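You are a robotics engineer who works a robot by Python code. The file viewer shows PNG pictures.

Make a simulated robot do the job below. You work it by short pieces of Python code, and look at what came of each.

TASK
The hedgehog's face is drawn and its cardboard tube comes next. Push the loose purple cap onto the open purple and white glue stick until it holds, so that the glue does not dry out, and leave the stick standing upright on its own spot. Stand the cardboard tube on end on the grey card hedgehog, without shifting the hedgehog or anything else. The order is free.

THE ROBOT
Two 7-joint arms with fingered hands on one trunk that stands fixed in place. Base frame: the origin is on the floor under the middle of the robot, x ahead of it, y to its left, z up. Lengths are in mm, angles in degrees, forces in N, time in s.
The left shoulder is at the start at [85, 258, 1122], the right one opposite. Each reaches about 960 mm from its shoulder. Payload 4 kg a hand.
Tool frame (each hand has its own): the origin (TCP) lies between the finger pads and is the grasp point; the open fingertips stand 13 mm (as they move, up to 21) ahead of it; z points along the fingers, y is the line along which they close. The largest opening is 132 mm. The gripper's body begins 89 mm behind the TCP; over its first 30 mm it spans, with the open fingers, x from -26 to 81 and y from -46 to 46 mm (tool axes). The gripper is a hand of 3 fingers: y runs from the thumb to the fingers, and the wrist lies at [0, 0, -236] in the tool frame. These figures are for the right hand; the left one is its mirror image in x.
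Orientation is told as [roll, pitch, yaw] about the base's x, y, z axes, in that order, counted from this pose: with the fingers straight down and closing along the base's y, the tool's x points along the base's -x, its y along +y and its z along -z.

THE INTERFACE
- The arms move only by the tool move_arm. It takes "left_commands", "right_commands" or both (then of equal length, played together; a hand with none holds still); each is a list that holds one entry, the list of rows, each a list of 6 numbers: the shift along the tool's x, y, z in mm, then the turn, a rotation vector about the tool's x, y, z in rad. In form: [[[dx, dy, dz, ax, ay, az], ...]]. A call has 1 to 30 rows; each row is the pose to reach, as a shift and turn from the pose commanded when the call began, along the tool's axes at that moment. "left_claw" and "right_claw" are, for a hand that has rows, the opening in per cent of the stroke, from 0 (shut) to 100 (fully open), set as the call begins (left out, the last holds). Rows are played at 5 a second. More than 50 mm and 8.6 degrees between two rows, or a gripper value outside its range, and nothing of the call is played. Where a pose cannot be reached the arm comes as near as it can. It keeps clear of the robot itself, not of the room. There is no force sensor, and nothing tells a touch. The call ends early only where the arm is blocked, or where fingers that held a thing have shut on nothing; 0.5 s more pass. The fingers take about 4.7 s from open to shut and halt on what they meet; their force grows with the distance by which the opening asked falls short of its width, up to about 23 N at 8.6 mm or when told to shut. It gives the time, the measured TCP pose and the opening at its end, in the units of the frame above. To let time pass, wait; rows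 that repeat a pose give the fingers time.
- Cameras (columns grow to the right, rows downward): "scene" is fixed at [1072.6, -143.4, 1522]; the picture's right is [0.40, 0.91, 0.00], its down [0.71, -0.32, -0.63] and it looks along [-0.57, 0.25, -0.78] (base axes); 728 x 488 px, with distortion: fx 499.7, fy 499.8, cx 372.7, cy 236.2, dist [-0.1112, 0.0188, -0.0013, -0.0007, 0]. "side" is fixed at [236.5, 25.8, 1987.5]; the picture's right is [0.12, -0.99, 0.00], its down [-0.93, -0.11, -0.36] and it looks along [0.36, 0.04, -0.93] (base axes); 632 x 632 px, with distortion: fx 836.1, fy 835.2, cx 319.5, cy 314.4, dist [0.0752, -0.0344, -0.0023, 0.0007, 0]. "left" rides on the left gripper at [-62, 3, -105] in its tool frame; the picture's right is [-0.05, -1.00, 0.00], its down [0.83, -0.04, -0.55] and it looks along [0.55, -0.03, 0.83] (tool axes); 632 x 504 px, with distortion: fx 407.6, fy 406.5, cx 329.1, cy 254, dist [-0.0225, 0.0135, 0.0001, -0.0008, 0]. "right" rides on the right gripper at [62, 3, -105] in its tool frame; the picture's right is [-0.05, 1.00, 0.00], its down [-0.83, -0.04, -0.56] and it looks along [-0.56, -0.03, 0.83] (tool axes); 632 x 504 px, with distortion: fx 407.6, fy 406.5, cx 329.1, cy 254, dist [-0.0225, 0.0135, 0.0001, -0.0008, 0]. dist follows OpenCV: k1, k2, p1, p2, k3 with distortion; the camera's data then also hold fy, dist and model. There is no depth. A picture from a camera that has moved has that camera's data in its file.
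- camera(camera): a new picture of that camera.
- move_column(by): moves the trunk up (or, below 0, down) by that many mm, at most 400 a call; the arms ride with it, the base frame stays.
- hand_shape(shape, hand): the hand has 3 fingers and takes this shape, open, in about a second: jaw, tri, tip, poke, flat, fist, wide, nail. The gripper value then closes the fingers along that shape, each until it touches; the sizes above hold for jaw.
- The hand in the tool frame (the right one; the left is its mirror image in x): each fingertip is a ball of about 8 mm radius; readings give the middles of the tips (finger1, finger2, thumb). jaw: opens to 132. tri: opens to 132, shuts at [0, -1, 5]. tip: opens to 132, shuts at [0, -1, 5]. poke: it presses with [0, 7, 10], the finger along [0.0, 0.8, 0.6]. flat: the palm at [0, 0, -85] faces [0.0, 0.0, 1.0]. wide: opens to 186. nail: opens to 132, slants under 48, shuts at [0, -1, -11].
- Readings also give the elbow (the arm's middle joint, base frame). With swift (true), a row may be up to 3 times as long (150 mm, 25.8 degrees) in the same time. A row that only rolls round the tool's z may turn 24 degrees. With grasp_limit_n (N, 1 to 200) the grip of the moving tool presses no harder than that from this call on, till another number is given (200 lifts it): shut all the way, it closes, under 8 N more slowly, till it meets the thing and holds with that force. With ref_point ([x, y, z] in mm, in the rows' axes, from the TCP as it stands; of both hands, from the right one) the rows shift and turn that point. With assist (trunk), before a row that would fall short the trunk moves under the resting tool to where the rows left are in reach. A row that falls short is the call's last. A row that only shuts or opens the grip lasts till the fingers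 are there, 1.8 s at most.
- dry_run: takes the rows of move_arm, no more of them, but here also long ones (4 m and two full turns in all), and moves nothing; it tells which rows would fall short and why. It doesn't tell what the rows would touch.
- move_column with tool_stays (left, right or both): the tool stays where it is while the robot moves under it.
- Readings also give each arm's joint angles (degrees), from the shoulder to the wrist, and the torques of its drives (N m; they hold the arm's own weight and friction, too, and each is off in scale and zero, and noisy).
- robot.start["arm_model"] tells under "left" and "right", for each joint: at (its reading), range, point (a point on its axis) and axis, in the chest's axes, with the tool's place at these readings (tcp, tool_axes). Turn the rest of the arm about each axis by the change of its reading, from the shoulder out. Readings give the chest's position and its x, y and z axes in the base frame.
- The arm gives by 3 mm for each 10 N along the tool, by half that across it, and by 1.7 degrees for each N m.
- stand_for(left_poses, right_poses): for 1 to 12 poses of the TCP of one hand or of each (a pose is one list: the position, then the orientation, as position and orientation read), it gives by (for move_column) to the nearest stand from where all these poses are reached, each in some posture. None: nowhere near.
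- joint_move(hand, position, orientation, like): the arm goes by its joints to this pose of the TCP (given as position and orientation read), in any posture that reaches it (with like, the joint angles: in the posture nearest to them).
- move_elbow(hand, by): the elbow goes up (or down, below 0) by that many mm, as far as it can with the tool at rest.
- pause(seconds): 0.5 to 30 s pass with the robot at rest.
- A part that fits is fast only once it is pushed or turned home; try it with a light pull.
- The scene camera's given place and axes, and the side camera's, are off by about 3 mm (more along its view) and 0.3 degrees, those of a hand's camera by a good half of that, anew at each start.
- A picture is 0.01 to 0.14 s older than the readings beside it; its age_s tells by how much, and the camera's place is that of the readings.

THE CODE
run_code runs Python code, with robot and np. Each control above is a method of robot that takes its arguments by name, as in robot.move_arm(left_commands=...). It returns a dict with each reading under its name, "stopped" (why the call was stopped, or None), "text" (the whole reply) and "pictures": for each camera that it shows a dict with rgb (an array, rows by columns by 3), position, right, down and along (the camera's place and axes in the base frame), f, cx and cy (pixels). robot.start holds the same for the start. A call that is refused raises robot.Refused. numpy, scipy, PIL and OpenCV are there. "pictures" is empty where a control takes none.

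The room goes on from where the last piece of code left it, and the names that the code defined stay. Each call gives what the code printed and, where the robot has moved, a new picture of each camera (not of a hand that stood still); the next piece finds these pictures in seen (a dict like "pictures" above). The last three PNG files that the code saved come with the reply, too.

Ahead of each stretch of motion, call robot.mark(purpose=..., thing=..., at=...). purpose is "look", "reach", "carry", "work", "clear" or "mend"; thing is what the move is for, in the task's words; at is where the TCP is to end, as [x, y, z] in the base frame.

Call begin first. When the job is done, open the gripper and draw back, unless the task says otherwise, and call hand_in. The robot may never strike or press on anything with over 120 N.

Request:
begin()

```text
The code runs in /workdir/runs/start0.
time_s: 0.0
left_position: [591.2, 332.8, 1043.4]
left_orientation: [0.0, 0.2, -0.1]
left_gripper_width: 131.9
left_shape: jaw
left_fingertips: [[-11.8, 73.3, 4.6], [11.9, 74.0, 5.5], [0.4, -74.8, 4.1]]
left_joint angles: [98.8, 56.5, -60.7, 106.0, 94.9, -115.2, 140.0]
left_joint torques: [18.43, 0.83, 6.86, 0.58, -0.67, -0.14, 0.04]
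left_elbow: [295.6, 523.5, 1119.8]
right_position: [598.2, -186.0, 1070.4]
right_orientation: [0.0, 0.1, -0.1]
right_gripper_width: 131.8
right_shape: jaw
right_fingertips: [[12.3, 73.9, 4.8], [-11.7, 74.2, 4.7], [0.7, -75.8, 4.0]]
right_joint angles: [106.2, 37.5, -66.5, 80.8, -91.8, 115.3, 133.3]
right_joint torques: [20.74, -0.01, 7.9, -0.22, 0.71, 0.15, -0.09]
right_elbow: [369.7, -442.8, 1152.5]
trunk travel left (down, up): [-164.0, 298.0]
chest position: [50.8, 0.8, 1130.1]
chest axes: [[0.9731, 0.0003, -0.2302], [-0.0004, 1.0, -0.0005], [0.2302, 0.0006, 0.9731]]
at 0 s; pictures: scene, right, left, side
```

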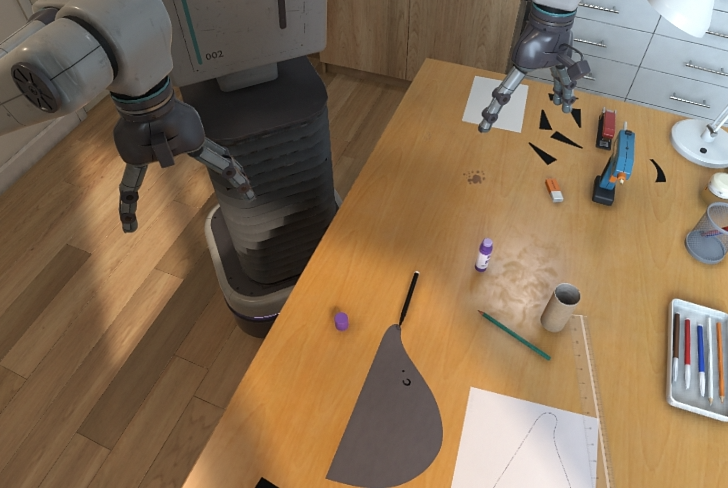

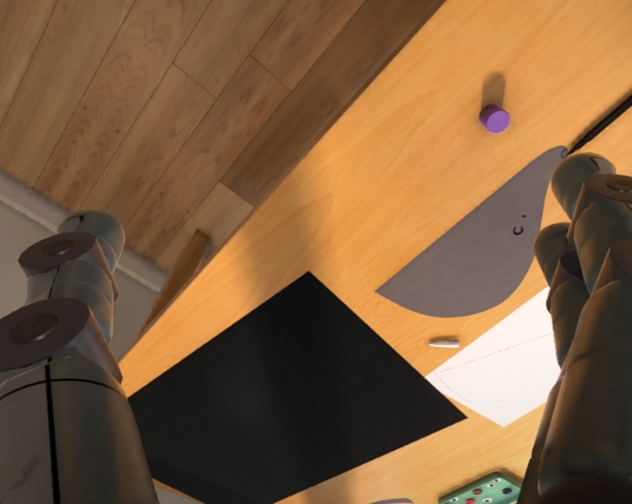

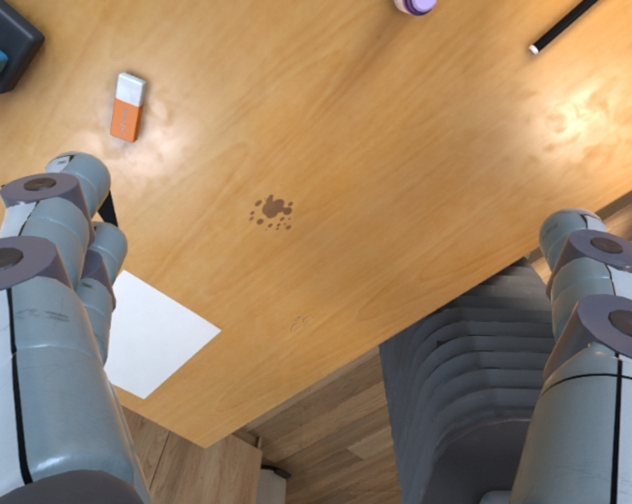

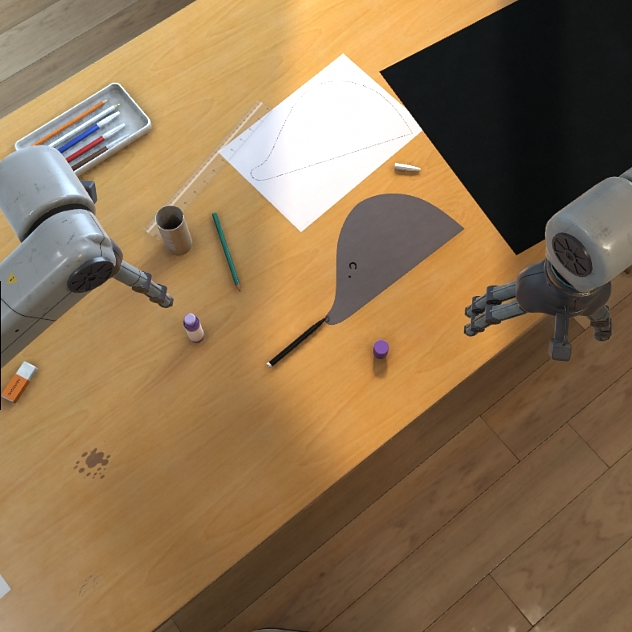

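```python
import cv2, json
from PIL import Image
S=robot.start
print(S.keys())
P=S['pictures']
for k,v in P.items():
    print(k,{a:(b if a!='rgb' else b.shape) for a,b in v.items()})
print(S['arm_model'])
def crop(p,x0,y0,x1,y1,s,name):
    im=p['rgb'][y0:y1,x0:x1]
    im=cv2.resize(im,None,fx=s,fy=s,interpolation=cv2.INTER_CUBIC)
    Image.fromarray(im).save(name)
crop(P['scene'],440,220,600,350,6,'a.png')
crop(P['side'],140,190,260,360,6,'b.png')
crop(P['side'],300,170,480,390,5,'c.png')
```

```text
dict_keys(['stopped', 'text', 'time_s', 'left_position', 'left_orientation', 'left_gripper_width', 'left_shape', 'left_fingertips', 'left_joint angles', 'left_joint torques', 'left_elbow', 'right_position', 'right_orientation', 'right_gripper_width', 'right_shape', 'right_fingertips', 'right_joint angles', 'right_joint torques', 'right_elbow', 'trunk travel left (down, up)', 'chest position', 'chest axes', 'pictures', 'arm_model'])
scene {'position': array([1072.6, -143.4, 1522. ]), 'right': array([0.4046, 0.9145, 0.    ]), 'down': array([ 0.7128, -0.3153, -0.6265]), 'along': array([-0.573 ,  0.2535, -0.7794]), 'f': 499.7, 'cx': 372.7, 'cy': 236.2, 'fy': 499.8, 'dist': array([-0.1112,  0.0188, -0.0013, -0.0007,  0.    ]), 'model': 'radial', 'age_s': 0.046, 'rgb': (488, 728, 3)}
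right {'position': array([ 537.9, -181.5, 1174.8]), 'right': array([ 5.030e-02,  9.987e-01, -5.000e-04]), 'down': array([ 0.8315, -0.0416,  0.5538]), 'along': array([ 0.5532, -0.0284, -0.8326]), 'f': 407.6, 'cx': 329.1, 'cy': 254.0, 'fy': 406.5, 'dist': array([-0.0225,  0.0135,  0.0001, -0.0008,  0.    ]), 'model': 'radial', 'age_s': 0.052, 'rgb': (504, 632, 3)}
left {'position': array([ 652. ,  335.4, 1148.4]), 'right': array([ 5.290e-02, -9.986e-01, -7.000e-04]), 'down': array([-0.8305, -0.0444,  0.5552]), 'along': array([-0.5545, -0.0288, -0.8317]), 'f': 407.6, 'cx': 329.1, 'cy': 254.0, 'fy': 406.5, 'dist': array([-0.0225,  0.0135,  0.0001, -0.0008,  0.    ]), 'model': 'radial', 'age_s': 0.037, 'rgb': (504, 632, 3)}
side {'position': array([ 236.5,   25.8, 1987.5]), 'right': array([ 0.1157, -0.9933,  0.    ]), 'down': array([-0.9266, -0.108 , -0.3601]), 'along': array([ 0.3577,  0.0417, -0.9329]), 'f': 836.1, 'cx': 319.5, 'cy': 314.4, 'fy': 835.2, 'dist': array([ 0.0752, -0.0344, -0.0023,  0.0007,  0.    ]), 'model': 'radial', 'age_s': 0.025, 'rgb': (632, 632, 3)}
{'left': {'at': [98.79, 56.46, -60.72, 105.96, 94.89, -115.25, 139.97], 'range': [[-66.0, 170.0], [-23.0, 147.0], [-147.0, 147.0], [2.0, 144.0], [-164.0, 164.0], [-115.0, 115.0], [-172.0, 172.0]], 'point': [[33.9, 184.1, 0.0], [33.9, 257.6, 0.1], [89.5, 342.6, 9.0], [239.4, 525.5, 48.7], [317.0, 464.1, 122.1], [483.5, 330.5, 273.2], [496.3, 330.6, 219.7]], 'axis': [[0.0001, -1.0, -0.0005], [-0.1579, -0.0005, 0.9874], [-0.5455, -0.8335, -0.0877], [0.5404, -0.2698, -0.797], [-0.466, 0.6928, -0.5504], [-0.7441, -0.6434, -0.1798], [-0.2342, -0.0008, 0.9722]], 'slides': [False, False, False, False, False, False, False], 'tcp': [538.8, 330.7, 43.4], 'tool_axes': [[-0.9722, -0.0003, -0.2342], [-0.0005, 1.0, 0.0007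], [0.2342, 0.0008, -0.9722]]}, 'right': {'at': [106.19, 37.53, -66.5, 80.82, -91.79, 115.34, 133.35], 'range': [[-66.0, 170.0], [-23.0, 147.0], [-147.0, 147.0], [2.0, 144.0], [-164.0, 164.0], [-115.0, 115.0], [-172.0, 172.0]], 'point': [[34.0, -185.2, -0.1], [34.0, -258.7, -0.2], [111.5, -320.8, 22.7], [305.6, -442.7, 93.2], [391.3, -391.4, 165.4], [484.1, -186.9, 299.3], [497.0, -186.9, 245.9]], 'axis': [[0.0001, -1.0, -0.0005], [0.2838, 0.0005, -0.9589], [0.7604, -0.6093, 0.2248], [-0.4932, -0.3166, 0.8103], [0.5384, 0.6205, 0.5701], [-0.6675, 0.727, -0.1608], [0.2343, 0.0001, -0.9722]], 'slides': [False, False, False, False, False, False, False], 'tcp': [539.5, -186.9, 69.6], 'tool_axes': [[-0.9722, -0.0003, -0.2343], [-0.0003, 1.0, 0.0], [0.2343, 0.0001, -0.9722]]}}
at 0 s; pictures: a.png, b.png, c.png
```

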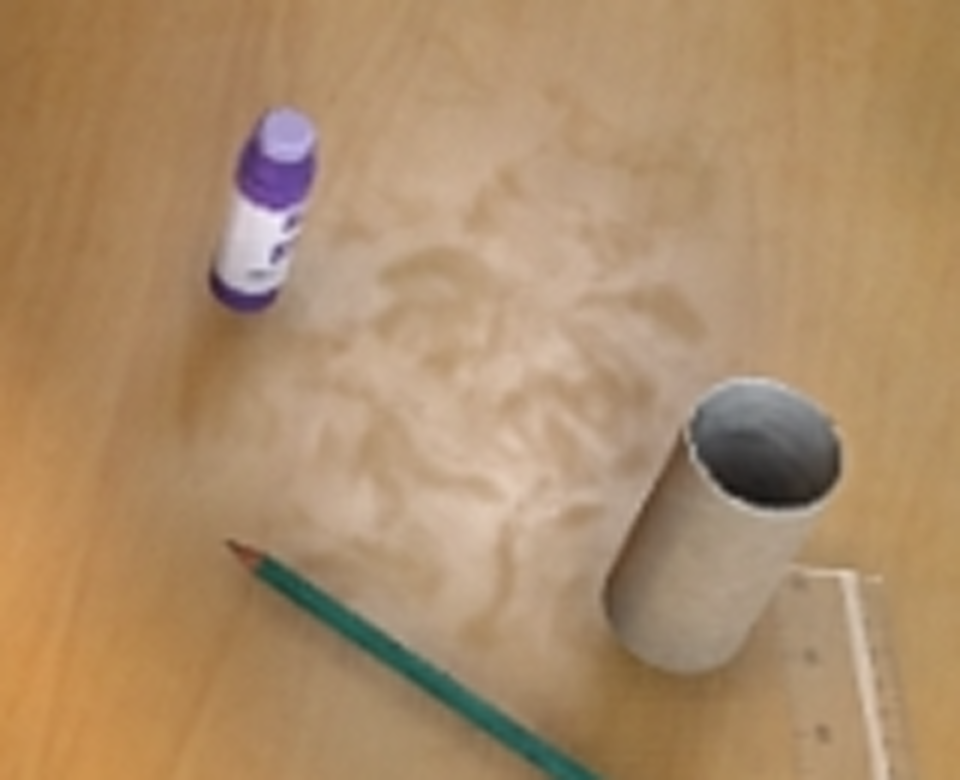

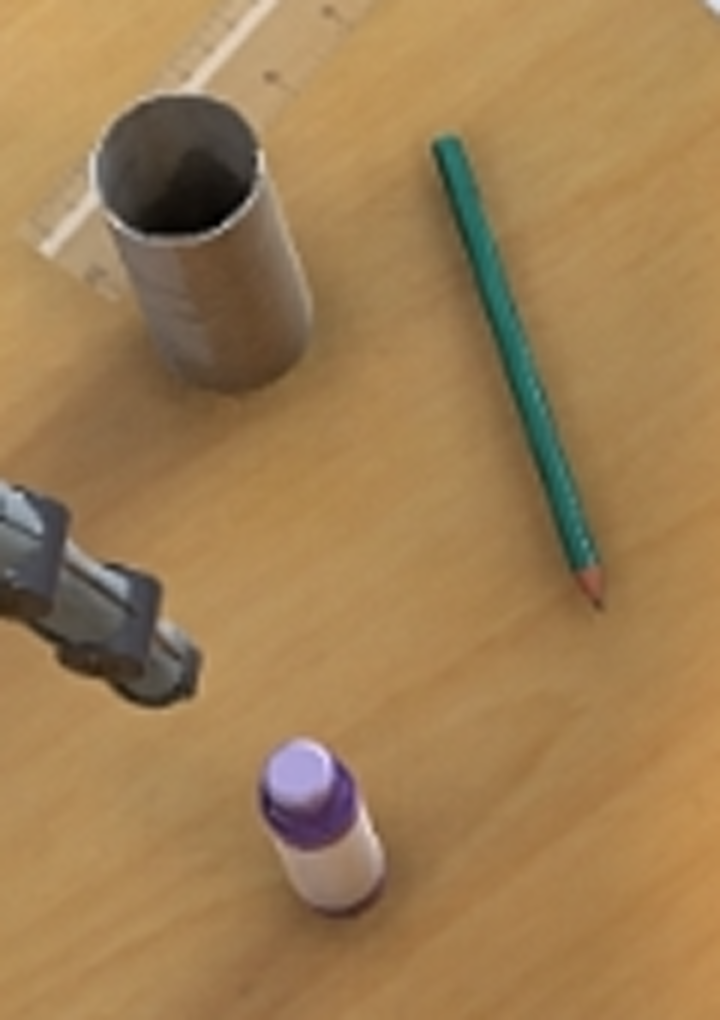

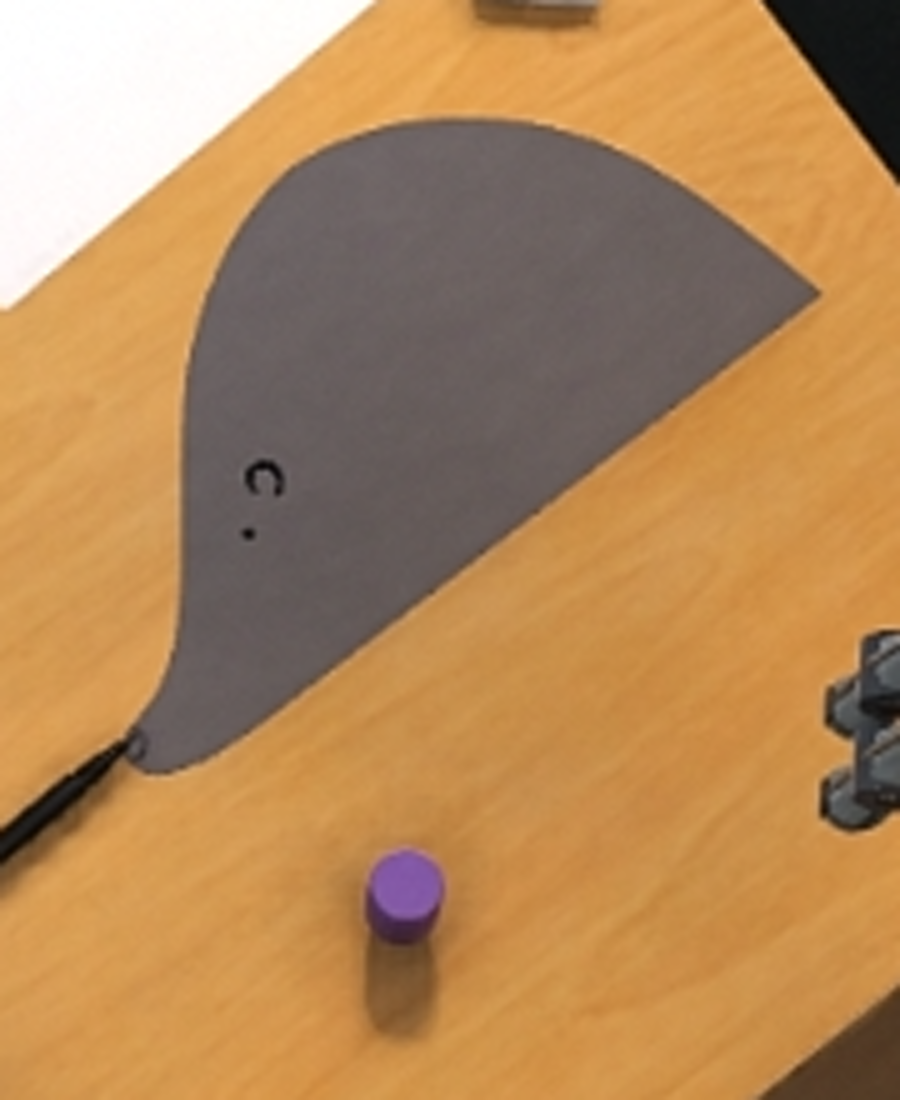

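```python
from scipy.spatial.transform import Rotation as Rot
from scipy.optimize import least_squares
def K(p): return np.array([[p['f'],0,p['cx']],[0,p.get('fy',p['f']),p['cy']],[0,0,1.]])
def Rc(p):
    M=np.array([p['right'],p['down'],p['along']],float)
    U,_,Vt=np.linalg.svd(M); return U@Vt
def ray(p,uv):
    xy=cv2.undistortPointsIter(np.array([[uv]],float),K(p),np.array(p['dist'],float),None,None,(3,50,1e-9))[0,0]
    d=Rc(p).T@np.array([xy[0],xy[1],1.]); return np.array(p['position'],float),d/np.linalg.norm(d)
def proj(p,X):
    X=np.atleast_2d(np.array(X,float))
    c=(X-p['position'])@Rc(p).T
    uv,_=cv2.projectPoints(c,np.zeros(3),np.zeros(3),K(p),np.array(p['dist'],float))
    return uv[:,0]
def tri(obs):
    A=np.zeros((3,3));b=np.zeros(3);rs=[]
    for p,uv in obs:
        o,d=ray(p,uv);M=np.eye(3)-np.outer(d,d);A+=M;b+=M@o;rs.append((o,M))
    X=np.linalg.solve(A,b)
    return X.round(1),[round(float(np.linalg.norm(M@(X-o))),1) for o,M in rs]
def onz(p,uv,z):
    o,d=ray(p,uv);return o+d*(z-o[2])/d[2]
def cu(x0,y0,s,u,v): return (x0+(u+.5)/s-.5,y0+(v+.5)/s-.5)
sc,sd,rh,lh=P['scene'],P['side'],P['right'],P['left']
print('glue top',tri([(sc,cu(440,220,6,287,134)),(sd,cu(140,190,6,300,770))]))
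print('tube top',tri([(sc,cu(440,220,6,765,447)),(sd,cu(140,190,6,178,166))]))
print('pencil tip',tri([(sc,cu(440,220,6,227,542)),(sd,cu(140,190,6,601,607))]))
crop(sc,310,260,460,488,5,'a.png')
crop(rh,440,60,600,260,5,'b.png')
crop(lh,370,0,560,70,5,'c.png')
```

```text
glue top (array([654.2, 267.8, 823.2]), [1.5, 1.5])
tube top (array([809.4, 323.9, 836.1]), [1.8, 1.8])
pencil tip (array([735.7, 211.4, 750.6]), [1.3, 1.3])
at 0 s; pictures: a.png, b.png, c.png
```

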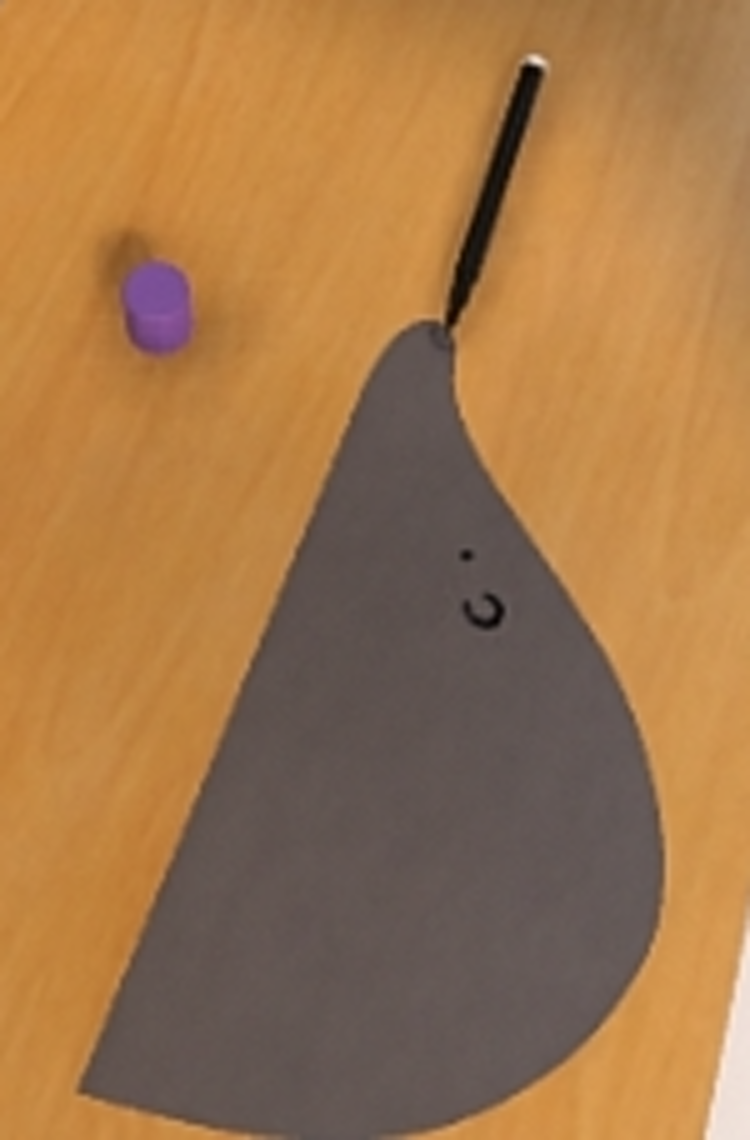

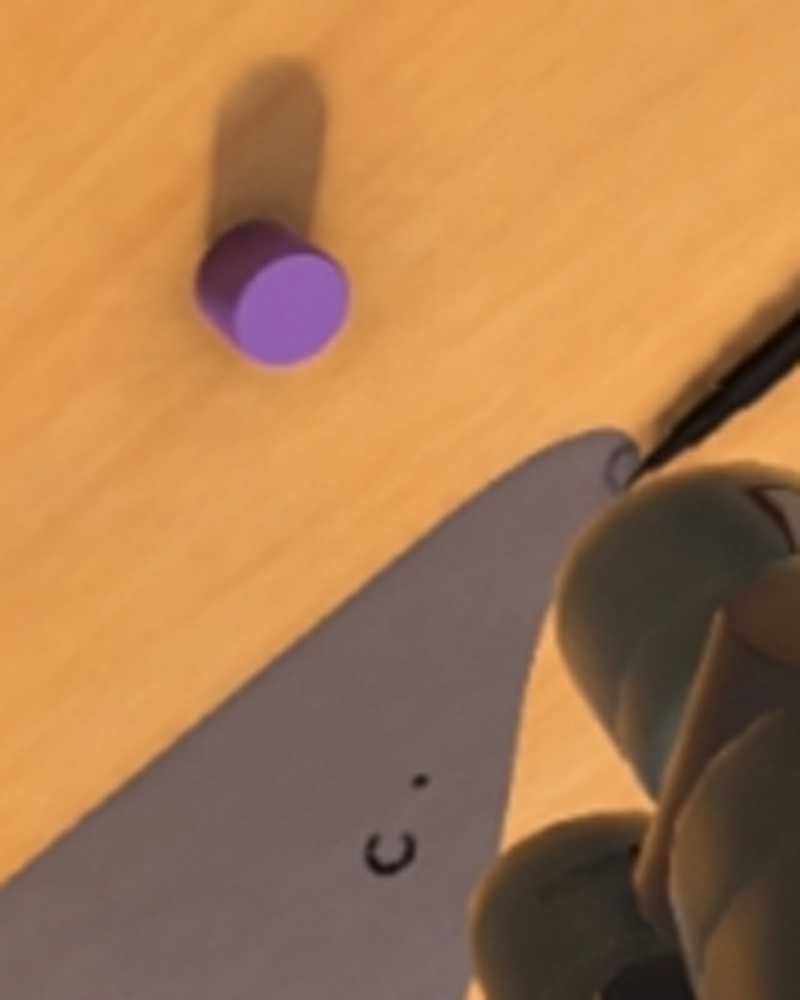

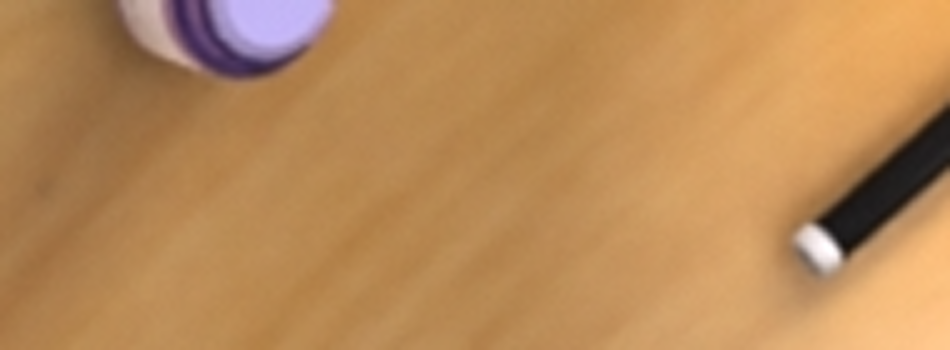

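```python
print('cap top',tri([(sc,cu(310,260,5,157,289)),(sd,cu(300,170,5,406,885)),(rh,cu(440,60,5,292,309))]))
print('cap top',tri([(sc,cu(310,260,5,157,289)),(sd,cu(300,170,5,406,885))]))
print('eye',tri([(sc,cu(310,260,5,466,555)),(sd,cu(300,170,5,248,534)),(rh,cu(440,60,5,420,781))]))
print('eye',tri([(sc,cu(310,260,5,466,555)),(sd,cu(300,170,5,248,534))]))
print('corner',tri([(sc,cu(310,260,5,78,1091)),(sd,cu(300,170,5,822,293)),(rh,(374,291))]))
print('pen end',tri([(sc,cu(310,260,5,534,62)),(sd,(268.5,364.5)),(lh,cu(370,0,5,818,250))]))
def patches(lst,name,h=12,s=10,cols=5):
    tiles=[]
    for p,(u,v) in lst:
        im=cv2.getRectSubPix(p['rgb'],(2*h+1,2*h+1),(float(u),float(v)))
        im=cv2.resize(im,None,fx=s,fy=s,interpolation=cv2.INTER_CUBIC)
        c=int((h+.5)*s)
        for d in (-1,1):
            cv2.line(im,(c+d*6,c),(c+d*25,c),(0,255,0),1);cv2.line(im,(c,c+d*6),(c,c+d*25),(0,255,0),1)
        cv2.putText(im,f'{u:.1f},{v:.1f}',(3,15),0,.5,(255,0,0),1)
        tiles.append(im)
    while len(tiles)%cols: tiles.append(np.zeros_like(tiles[0]))
    Image.fromarray(np.vstack([np.hstack(tiles[i:i+cols]) for i in range(0,len(tiles),cols)])).save(name)
patches([(sc,(325.2,477.8)),(sd,(464,228.2)),(rh,(374,291)),(sc,(262,477)),(sd,(516,255)),
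(rh,(309,271)),(sd,(380,72)),(rh,(467,418)),(sc,(471,387)),(sd,(301,231)),
(sc,(599,418)),(sd,(219,152)),(sd,(344,54)),(rh,(503,427)),(sc,(476,178)),
(sd,(91,460)),(lh,(273,207)),(sc,(521,132)),(lh,(124,269)),(sd,(10,591)),(lh,(221,330)),(sc,(462,122)),(sc,(475,76)),(lh,(143,398)),(sc,(427,58))],'a.png')
```

```text
cap top (array([660.2, -20.1, 768.4]), [0.3, 1.8, 1.6])
cap top (array([661.3, -20.1, 770.1]), [0.6, 0.6])
eye (array([782.4,  40.4, 744.1]), [0.8, 2.1, 1.6])
eye (array([783.1,  40.2, 746.6]), [1.0, 1.0])
corner (array([ 889.8, -138.3,  744.3]), [0.7, 2.5, 2.1])
pen end (array([616.3, 150.1, 748.5]), [1.6, 3.0, 3.0])
at 0 s; pictures: a.png
```

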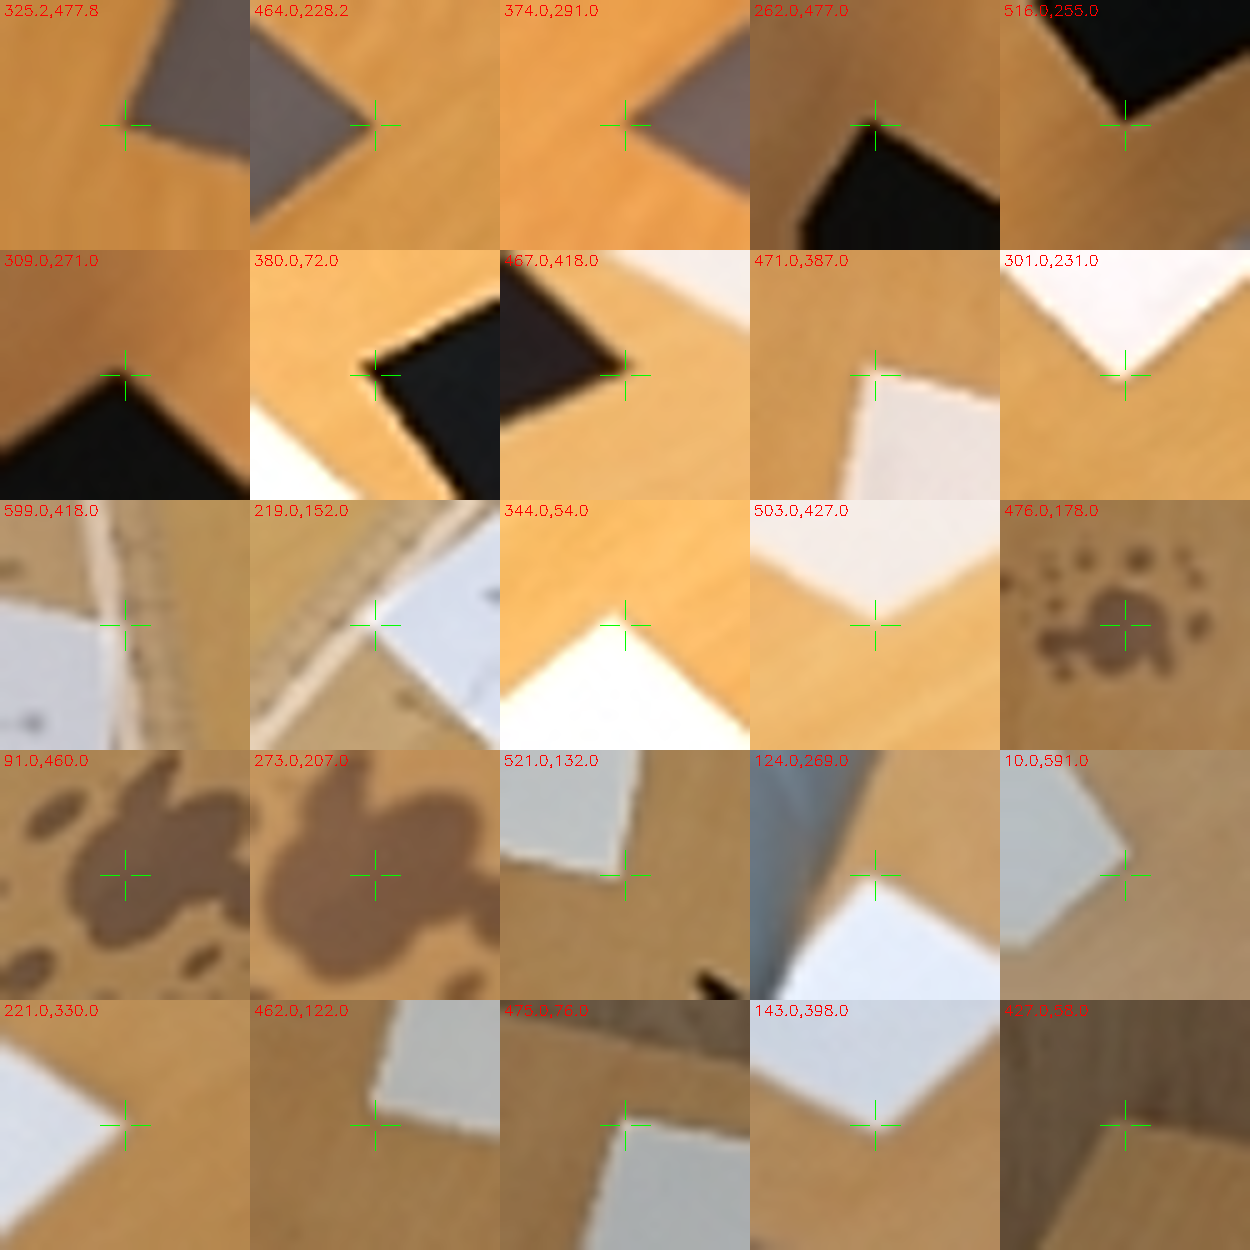

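```python
views={'sc':(sc,'scene'),'sd':(sd,'side'),'rh':(rh,'right'),'lh':(lh,'left')}
pts={
 'hcorner':(True,{'sc':(325.1,478.0),'sd':(464.2,228.2),'rh':(373.7,290.8)}),
 'eye':(True,{'sc':cu(310,260,5,466,555),'sd':cu(300,170,5,248,534),'rh':cu(440,60,5,420,781)}),
 'blk1':(True,{'sc':(261.4,476.3),'sd':(515.8,255.1),'rh':(308.7,270.2)}),
 'blk2':(True,{'sd':(378.4,71.2),'rh':(467.9,417.5)}),
 'w1':(True,{'sc':(470.1,385.9),'sd':(300.4,231.8)}),
 'w2':(True,{'sd':(343.1,52.6),'rh':(503.1,427.0)}),
 'p1':(True,{'sc':(520.5,132.5),'lh':(123.6,268.6)}),
 'p2':(True,{'sc':(461.4,120.3),'lh':(221.2,329.8),'sd':(10.5,588.8)}),
 'p3':(True,{'sc':(474.5,75.1),'lh':(143.3,399.0)}),
 'captop':(False,{'sc':cu(310,260,5,157,289),'sd':cu(300,170,5,406,885),'rh':cu(440,60,5,292,309)}),
 'gluetop':(False,{'sc':cu(440,220,6,287,134),'sd':cu(140,190,6,300,770)}),
 'tubetop':(False,{'sc':cu(440,220,6,765,447),'sd':cu(140,190,6,178,166)}),
 'pencil':(False,{'sc':cu(440,220,6,227,542),'sd':cu(140,190,6,601,607)}),
 'pen':(False,{'sc':cu(310,260,5,534,62),'sd':(268.5,364.5),'lh':cu(370,0,5,818,250)}),
}
def corr(p,d):
    R=Rc(p); q=dict(p)
    q['position']=np.array(p['position'],float)+R.T@d[:3]
    R2=Rot.from_rotvec(np.radians(d[3:6])).as_matrix().T@R
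    q['right'],q['down'],q['along']=R2
    return q
cams=['scene','side','right','left']
def BA(views,pts):
    names=list(pts)
    X0=[tri([(views[v][0],uv) for v,uv in pts[n][1].items()])[0] for n in names]
    x0=np.r_[np.zeros(24),745,np.ravel(X0)]
    def f(x):
        D={c:x[6*i:6*i+6] for i,c in enumerate(cams)};r=[]
        for c in cams:
            k=1 if c in('scene','side') else .55
            r+=list(D[c]/(k*np.array([1.8,1.8,3,.18,.18,.18])))
        V={v:corr(p,D[c]) for v,(p,c) in views.items()}
        for i,n in enumerate(names):
            X=x[25+3*i:28+3*i]
            if pts[n][0]: r.append((X[2]-x[24])/.3)
            for v,uv in pts[n][1].items(): r+=list((proj(V[v],X)[0]-uv)/.35)
        return np.array(r)
    s=least_squares(f,x0,loss='soft_l1')
    C=np.linalg.inv(s.jac.T@s.jac)
    D={c:s.x[6*i:6*i+6] for i,c in enumerate(cams)}
    print('cost',s.cost,'table',s.x[24],np.sqrt(C[24,24]))
    for c in cams: print(c,D[c].round(2))
    X={n:s.x[25+3*i:28+3*i] for i,n in enumerate(names)}
    for n in names: print(n,X[n].round(1))
    return D,s.x[24],X
D,zt,X=BA(views,pts)
sdc=corr(sd,D['side']);scc=corr(sc,D['scene'])
# hedgehog outline
im=sd['rgb'].astype(int)
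m=((abs(im[...,0]-im[...,2])<35)&(im.sum(2)<400)).astype(np.uint8)
n,l=cv2.connectedComponents(cv2.morphologyEx(m,cv2.MORPH_OPEN,np.ones((5,5))))
m=(l==l[240,390]).astype(np.uint8)
cnt=max(cv2.findContours(m,0,1)[0],key=len)[:,0]
HO=np.array([onz(sdc,c,zt) for c in cnt])
poly=HO[:,:2].astype(np.float32)
Mo=cv2.moments(poly);print('centroid',Mo['m10']/Mo['m00'],Mo['m01']/Mo['m00'])
best=max(((cv2.pointPolygonTest(poly,(float(x),float(y)),True),x,y) for x in range(760,920,2) for y in range(-100,80,2)));print(best)
for name,kw in [('L tube',dict(left_poses=[[809,324,815,0,0,0]])),('L hh',dict(left_poses=[[835,-15,815,0,0,0]])),('L cap',dict(left_poses=[[660,-20,760,0,0,0]])),('L stick',dict(left_poses=[[654,268,820,0,0,0]])),
   ('R cap',dict(right_poses=[[660,-20,760,0,0,0]])),('R stick',dict(right_poses=[[654,268,820,0,0,0]])),('R tube',dict(right_poses=[[809,324,815,0,0,0]])),
   ('L hh -20',dict(left_poses=[[835,-15,815,0,-20,-20]])),('L hh -30',dict(left_poses=[[835,-15,815,0,-30,-20]]))]:
    try: print(name,robot.stand_for(**kw)['text'])
    except Exception as e: print(name,e)
```

```text
cost 4.423366370019449 table 741.5519593511614 1.836704562320408
scene [ 0.26 -0.46 -0.51  0.    0.02  0.01]
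side [-0.16  0.74  0.62 -0.17 -0.02 -0.04]
right [-0.06 -0.35 -0.53  0.02  0.02 -0.1 ]
left [ 0.12 -0.52 -1.24  0.08  0.    0.05]
hcorner [ 888.5 -138.3  741.5]
eye [780.7  41.2 741.5]
blk1 [ 849.3 -224.2  741.5]
blk2 [1181.7   31.   741.5]
w1 [850.8 129.8 741.6]
w2 [1213.8   98.1  741.6]
p1 [347.3 573.7 741.6]
p2 [249.4 462.8 741.6]
p3 [ 90.2 600.8 741.5]
captop [658.3 -19.5 765.6]
gluetop [651.4 269.6 819.2]
tubetop [807.2 326.1 831.6]
pencil [733.1 213.1 745.6]
pen [615.1 150.2 746.3]
centroid 842.6795894938665 -10.784934565567164
(70.21233697137131, 864, -12)
L tube by: -100.0
L hh by: None
L cap by: -100.0
L stick by: 0.0
R cap by: -100.0
R stick by: None
R tube by: None
L hh -20 by: -100.0
L hh -30 by: -100.0
at 0 s; pictures: scene, side
```

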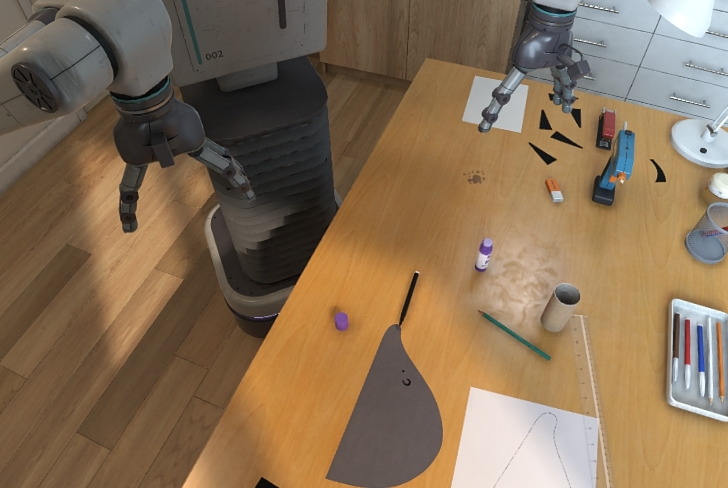

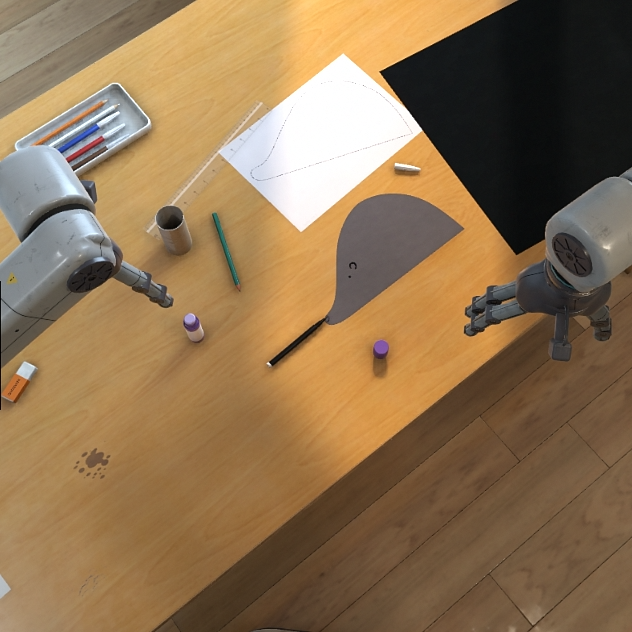

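```python
R0=np.diag([-1.,1,-1])
def Rm(o): return Rot.from_euler('xyz',o,degrees=True).as_matrix()@R0
def eul(R): return Rot.from_matrix(R@R0.T).as_euler('xyz',degrees=True)
for pit in (-5,-10,-15,-20,-25,-30,-40):
    r=robot.stand_for(left_poses=[[807,326,805,0,pit,0],[850,-11,805,0,pit,-25],[850,-11,870,0,pit,-25],[658,-20,755,0,0,-25],[651,270,805,0,0,0]])
    print(pit,r['text'])
for z in (755,800,850):
    print(z,robot.stand_for(left_poses=[[658,-20,z,0,0,-25]])['text'])
print([onz(sdc,uv,zt).round() for uv in [(155,630),(400,440),(560,322)]])
# tube / cap / stick diameters
for nm,p,a,b,z in [('tube sd',sdc,cu(140,190,6,91,166),cu(140,190,6,265,166),831.6),('tube sc',scc,cu(440,220,6,685,440),cu(440,220,6,846,455),831.6),
  ('cap sd',sdc,cu(300,170,5,368,885),cu(300,170,5,444,885),765.6),('cap sc',scc,cu(310,260,5,123,289),cu(310,260,5,191,289),765.6),('glue',sdc,cu(140,190,6,267,770),cu(140,190,6,333,770),819)]:
    print(nm,np.linalg.norm(onz(p,a,z)-onz(p,b,z)))
def circ(c,r,n=72,ax=(0,0,1)):
    ax=np.array(ax,float);ax/=np.linalg.norm(ax);e1=np.cross([0,1,0],ax);e1/=np.linalg.norm(e1);e2=np.cross(ax,e1)
    t=np.linspace(0,2*np.pi,n,endpoint=False)
    return np.array(c,float)+r*(np.outer(np.cos(t),e1)+np.outer(np.sin(t),e2))
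def overlay(p,curves,s=6,pad=12,name=None,box=None):
    U=[proj(p,c) for c in curves];A=np.vstack(U)
    H,W=p['rgb'].shape[:2]
    if box is None:
        x0,y0=np.maximum(A.min(0)-pad,0).astype(int);x1,y1=np.minimum(A.max(0)+pad,[W,H]).astype(int)
    else: x0,y0,x1,y1=box
    im=cv2.resize(p['rgb'][y0:y1,x0:x1],None,fx=s,fy=s,interpolation=cv2.INTER_CUBIC)
    cols=[(0,255,0),(255,0,0),(0,255,255),(255,255,0),(255,255,255),(0,0,255)]
    for i,u in enumerate(U):
        for a in u:
            cv2.circle(im,(int(round((a[0]-x0+.5)*s-.5)),int(round((a[1]-y0+.5)*s-.5))),1,cols[i%6],-1)
    if name: Image.fromarray(im).save(name)
    return im
def hcat(ims,name):
    h=max(i.shape[0] for i in ims)
    Image.fromarray(np.hstack([np.pad(i,((0,h-i.shape[0]),(0,4),(0,0))) for i in ims])).save(name)
tube=[circ([807.2,326.1,831.6],21),circ([807.2,326.1,zt],21)]
stick=[circ([651.4,269.6,819.2],8),circ([651.4,269.6,zt],11.5),circ([651.4,269.6,800],11.5)]
cap=[circ([658.3,-19.5,765.6],11.5),circ([658.3,-19.5,zt],11.5)]
hcat([overlay(p,tube,8) for p in (scc,sdc)],'a.png')
hcat([overlay(p,stick,10) for p in (scc,sdc,corr(lh,D['left']))],'b.png')
hcat([overlay(p,cap,10) for p in (scc,sdc,corr(rh,D['right']))],'c.png')
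```

```text
-5 by: None
-10 by: None
-15 by: None
-20 by: -100.0
-25 by: -100.0
-30 by: -100.0
-40 by: -100.0
755 by: -100.0
800 by: -100.0
850 by: -100.0
[array([218., 253., 742.]), array([522., -63., 742.]), array([ 740., -297.,  742.])]
tube sd 44.52697556546717
tube sc 44.970081938639964
cap sd 23.38825584338819
cap sc 23.474943133069754
glue 16.34446919783436
at 0 s; pictures: scene, side, a.png, b.png, c.png
```

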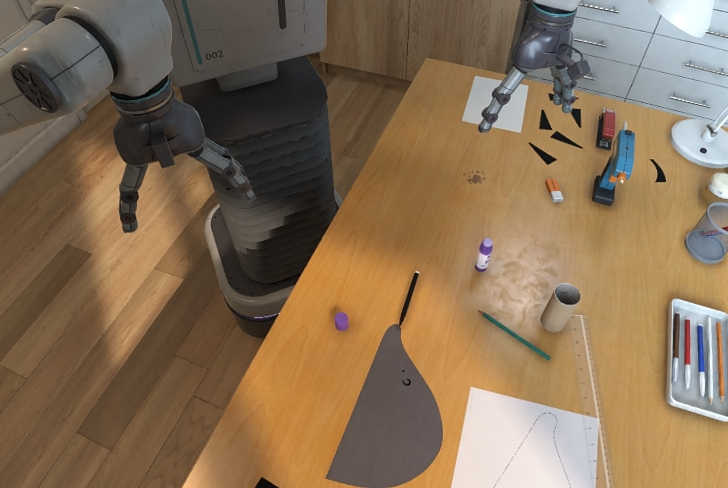

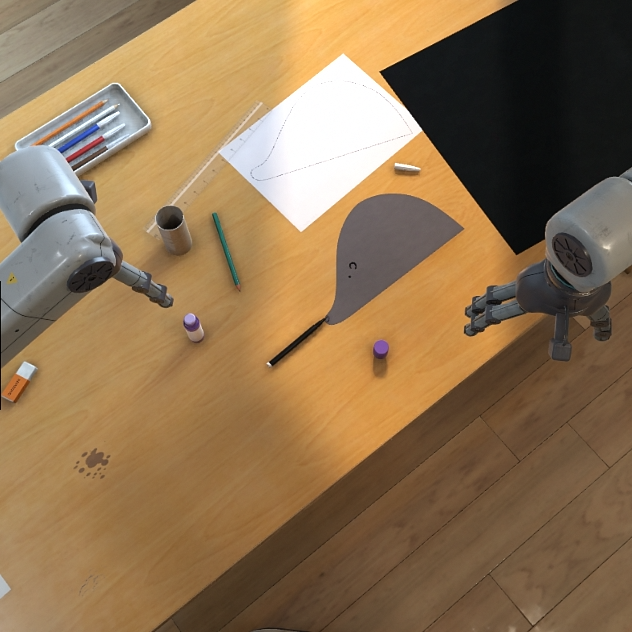

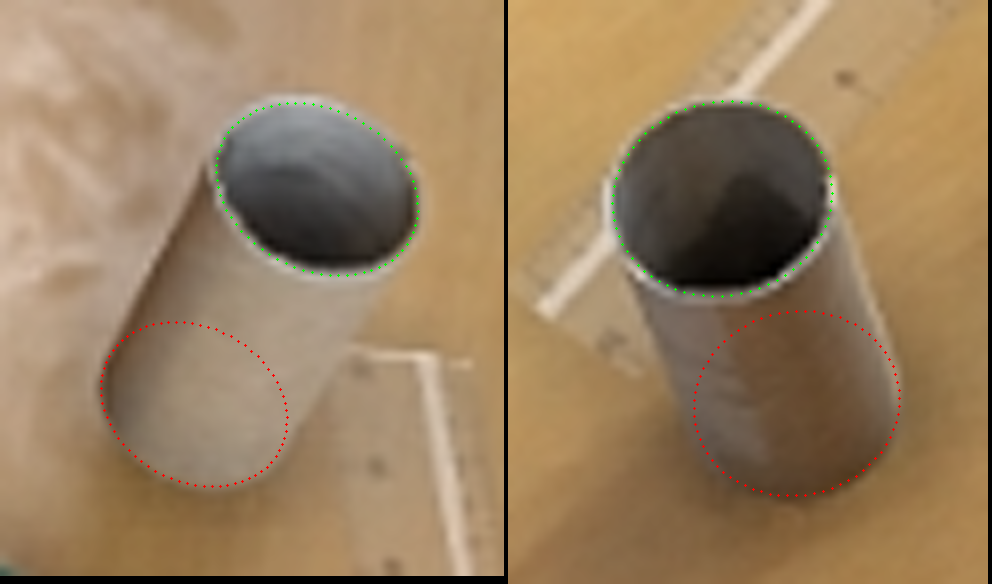

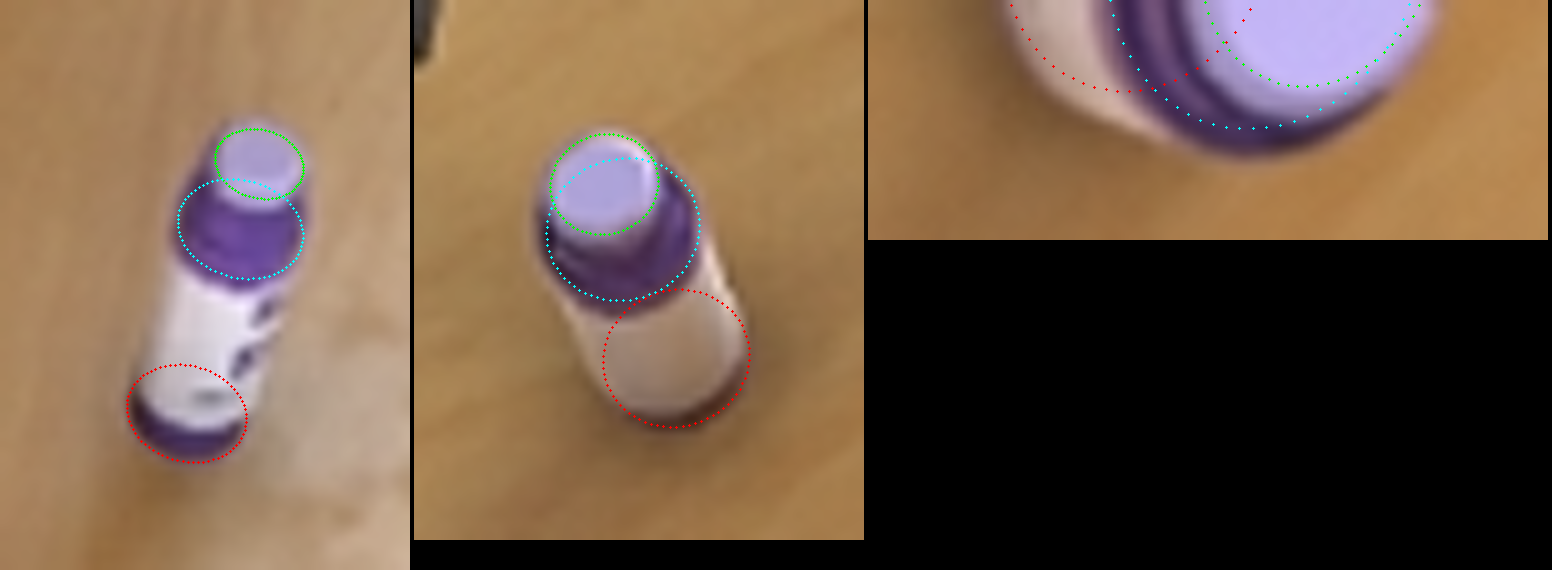

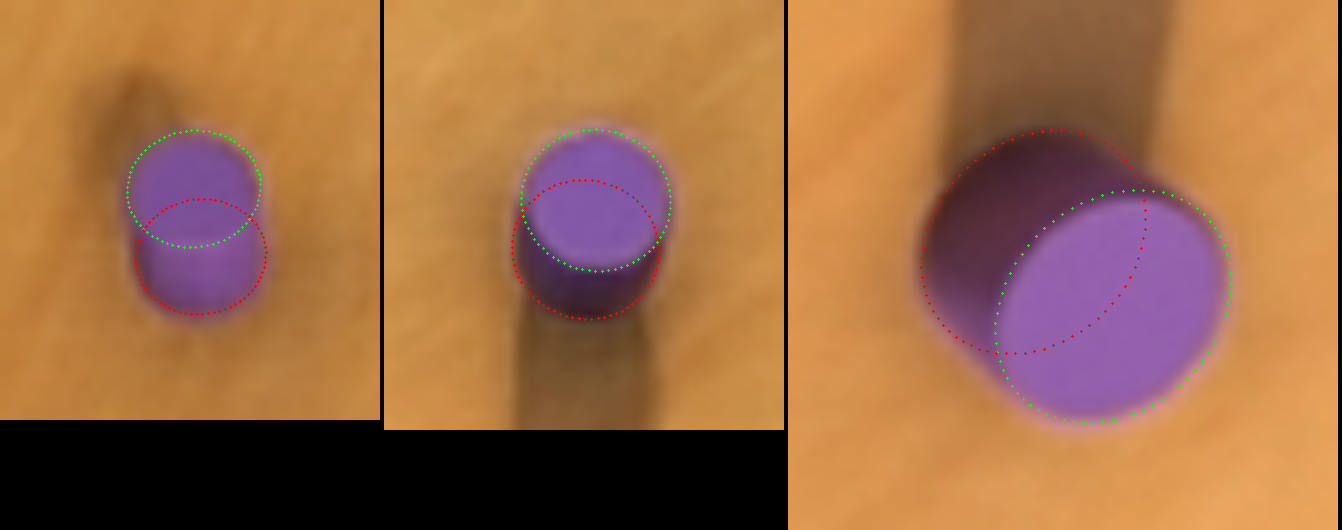

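```python
from scipy.spatial.transform import Slerp
from scipy.ndimage import gaussian_filter1d
last=S
def pose(r=None):
    r=r or last
    return np.array(r['left_position'],float),Rm(r['left_orientation'])
def rows_for(way,n,smooth=0.06,start=None):
    p0,Rs=start or pose()
    ps=[p0]+[np.array(w[0],float) for w in way]
    Rr=[Rs]+[(Rm(w[1]) if np.ndim(w[1])==1 else w[1]) for w in way]
    L=[0]
    for i in range(len(way)):
        ang=np.degrees(Rot.from_matrix(Rr[i].T@Rr[i+1]).magnitude())
        L.append(L[-1]+max(np.linalg.norm(ps[i+1]-ps[i]),ang*4,1e-3))
    L=np.array(L)/L[-1]
    s=np.linspace(0,1,401)
    Q=np.c_[np.array([np.interp(s,L,[p[k] for p in ps]) for k in range(3)]).T-p0]@Rs
    W=(Rot.from_matrix(Rs).inv()*Slerp(L,Rot.from_matrix(np.array(Rr)))(s)).as_rotvec()
    A=np.c_[Q,W]
    if smooth and len(way)>1:
        E=np.r_[2*A[0]-A[:0:-1],A,2*A[-1]-A[-2::-1]]
        A=gaussian_filter1d(E,smooth*400,axis=0)[400:801]
    t=np.arange(1,n+1)/n; u=.5-.5*np.cos(np.pi*t)
    rows=np.array([np.interp(u,s,A[:,k]) for k in range(6)]).T
    return rows
def check(rows):
    d=np.diff(np.r_[np.zeros((1,6)),rows],axis=0)
    print('max step',np.linalg.norm(d[:,:3],axis=1).max().round(1),np.degrees(np.linalg.norm(d[:,3:],axis=1).max()).round(1))
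    print(robot.dry_run(left_commands=[rows.tolist()])['text'])
log={}
def show(r):
    for k in ['stopped','time_s','left_position','left_orientation','left_gripper_width','left_fingertips','left_joint angles','left_joint torques','left_elbow']: print(k,r.get(k))
def play(rows,**kw):
    global last
    r=robot.move_arm(left_commands=[np.array(rows).tolist()],**kw);last=r;show(r);return r
rows=rows_for([([765,326,995],[0,-25,0])],9)
check(rows)
```

```text
max step 31.4 4.4
every row is in reach
left fingertips at the last pose, as now bent (base frame): [[777.0, 399.0, 998.0], [755.0, 399.0, 988.0], [766.0, 250.0, 994.0]]
at 0 s; pictures: scene, side
```

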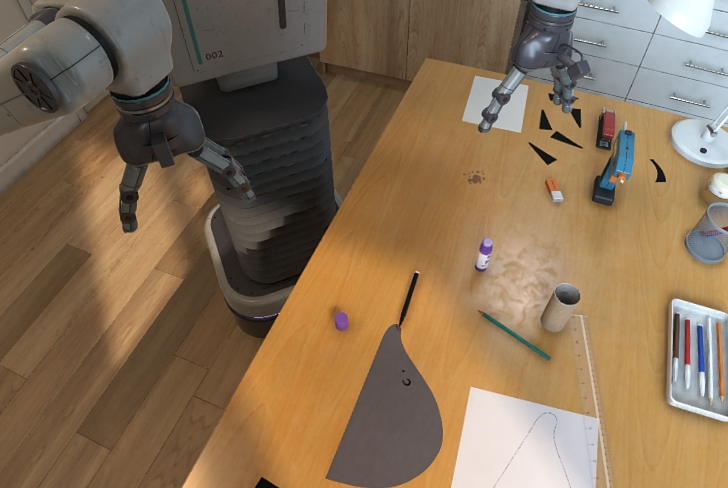

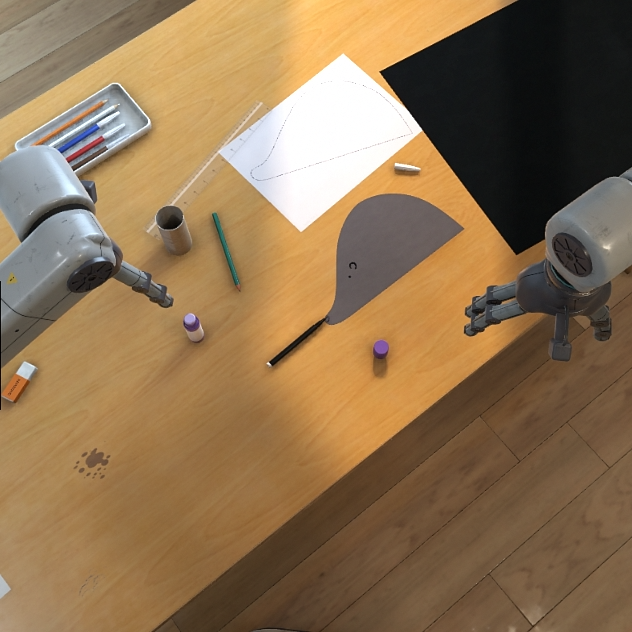

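```python
def snap(tag,cs=('left','scene','side')):
    d={}
    for c in cs:
        r=robot.camera(camera=c);d[c]=r['pictures'][c]
    d['r']=last;d['rc']=r;log[tag]=d;return d
robot.mark(purpose='reach',thing='cardboard tube',at=[807,326,808])
r=play(rows,left_claw=62)
snap('A')
last=robot.move_column(by=-100);print(last['text'])
snap('B')
print(log['B']['rc']['text'])
Image.fromarray(log['A']['left']['rgb']).save('a.png')
```

```text
stopped None
time_s 3.1
left_position [763.5, 324.1, 996.7]
left_orientation [0.0, -25.0, 0.0]
left_gripper_width 81.3
left_fingertips [[-12.2, 48.4, 5.2], [11.9, 48.4, 6.7], [0.0, -49.2, 4.6]]
left_joint angles [97.3, 49.0, -71.9, 92.2, 70.0, -84.9, 130.9]
left_joint torques [22.13, 0.85, 8.08, 1.71, -0.74, 0.05, 0.03]
left_elbow [329.2, 495.4, 1105.7]
time_s: 4.8
left_position: [762.3, 325.1, 902.9]
left_orientation: [0.1, -25.4, -0.2]
left_gripper_width: 81.3
left_shape: jaw
left_fingertips: [[-12.2, 48.4, 5.2], [11.9, 48.4, 6.7], [0.0, -49.2, 4.6]]
left_joint angles: [81.4, 38.0, -31.4, 102.6, 50.1, -109.5, 124.4]
left_joint torques: [19.8, 2.67, 4.99, 4.15, -0.78, 0.23, 0.0]
left_elbow: [389.8, 454.5, 876.8]
right_position: [595.0, -186.5, 973.2]
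right_orientation: [0.1, -0.4, 0.1]
right_gripper_width: 131.8
right_shape: jaw
right_fingertips: [[12.3, 73.9, 4.8], [-11.7, 74.2, 4.7], [0.7, -75.8, 4.0]]
right_joint angles: [121.4, 42.8, -69.7, 90.7, -83.2, 115.3, 140.4]
right_joint torques: [18.83, -0.41, 7.74, -2.48, 0.58, 0.05, -0.13]
right_elbow: [401.8, -466.6, 1047.9]
trunk travel left (down, up): [-64.0, 398.0]
chest position: [106.9, 0.4, 1012.0]
chest axes: [[0.9191, 0.0001, -0.394], [-0.0001, 1.0, 0.0], [0.394, 0.0001, 0.9191]]
taken
at 5 s; pictures: scene, right, left, side, a.png
```

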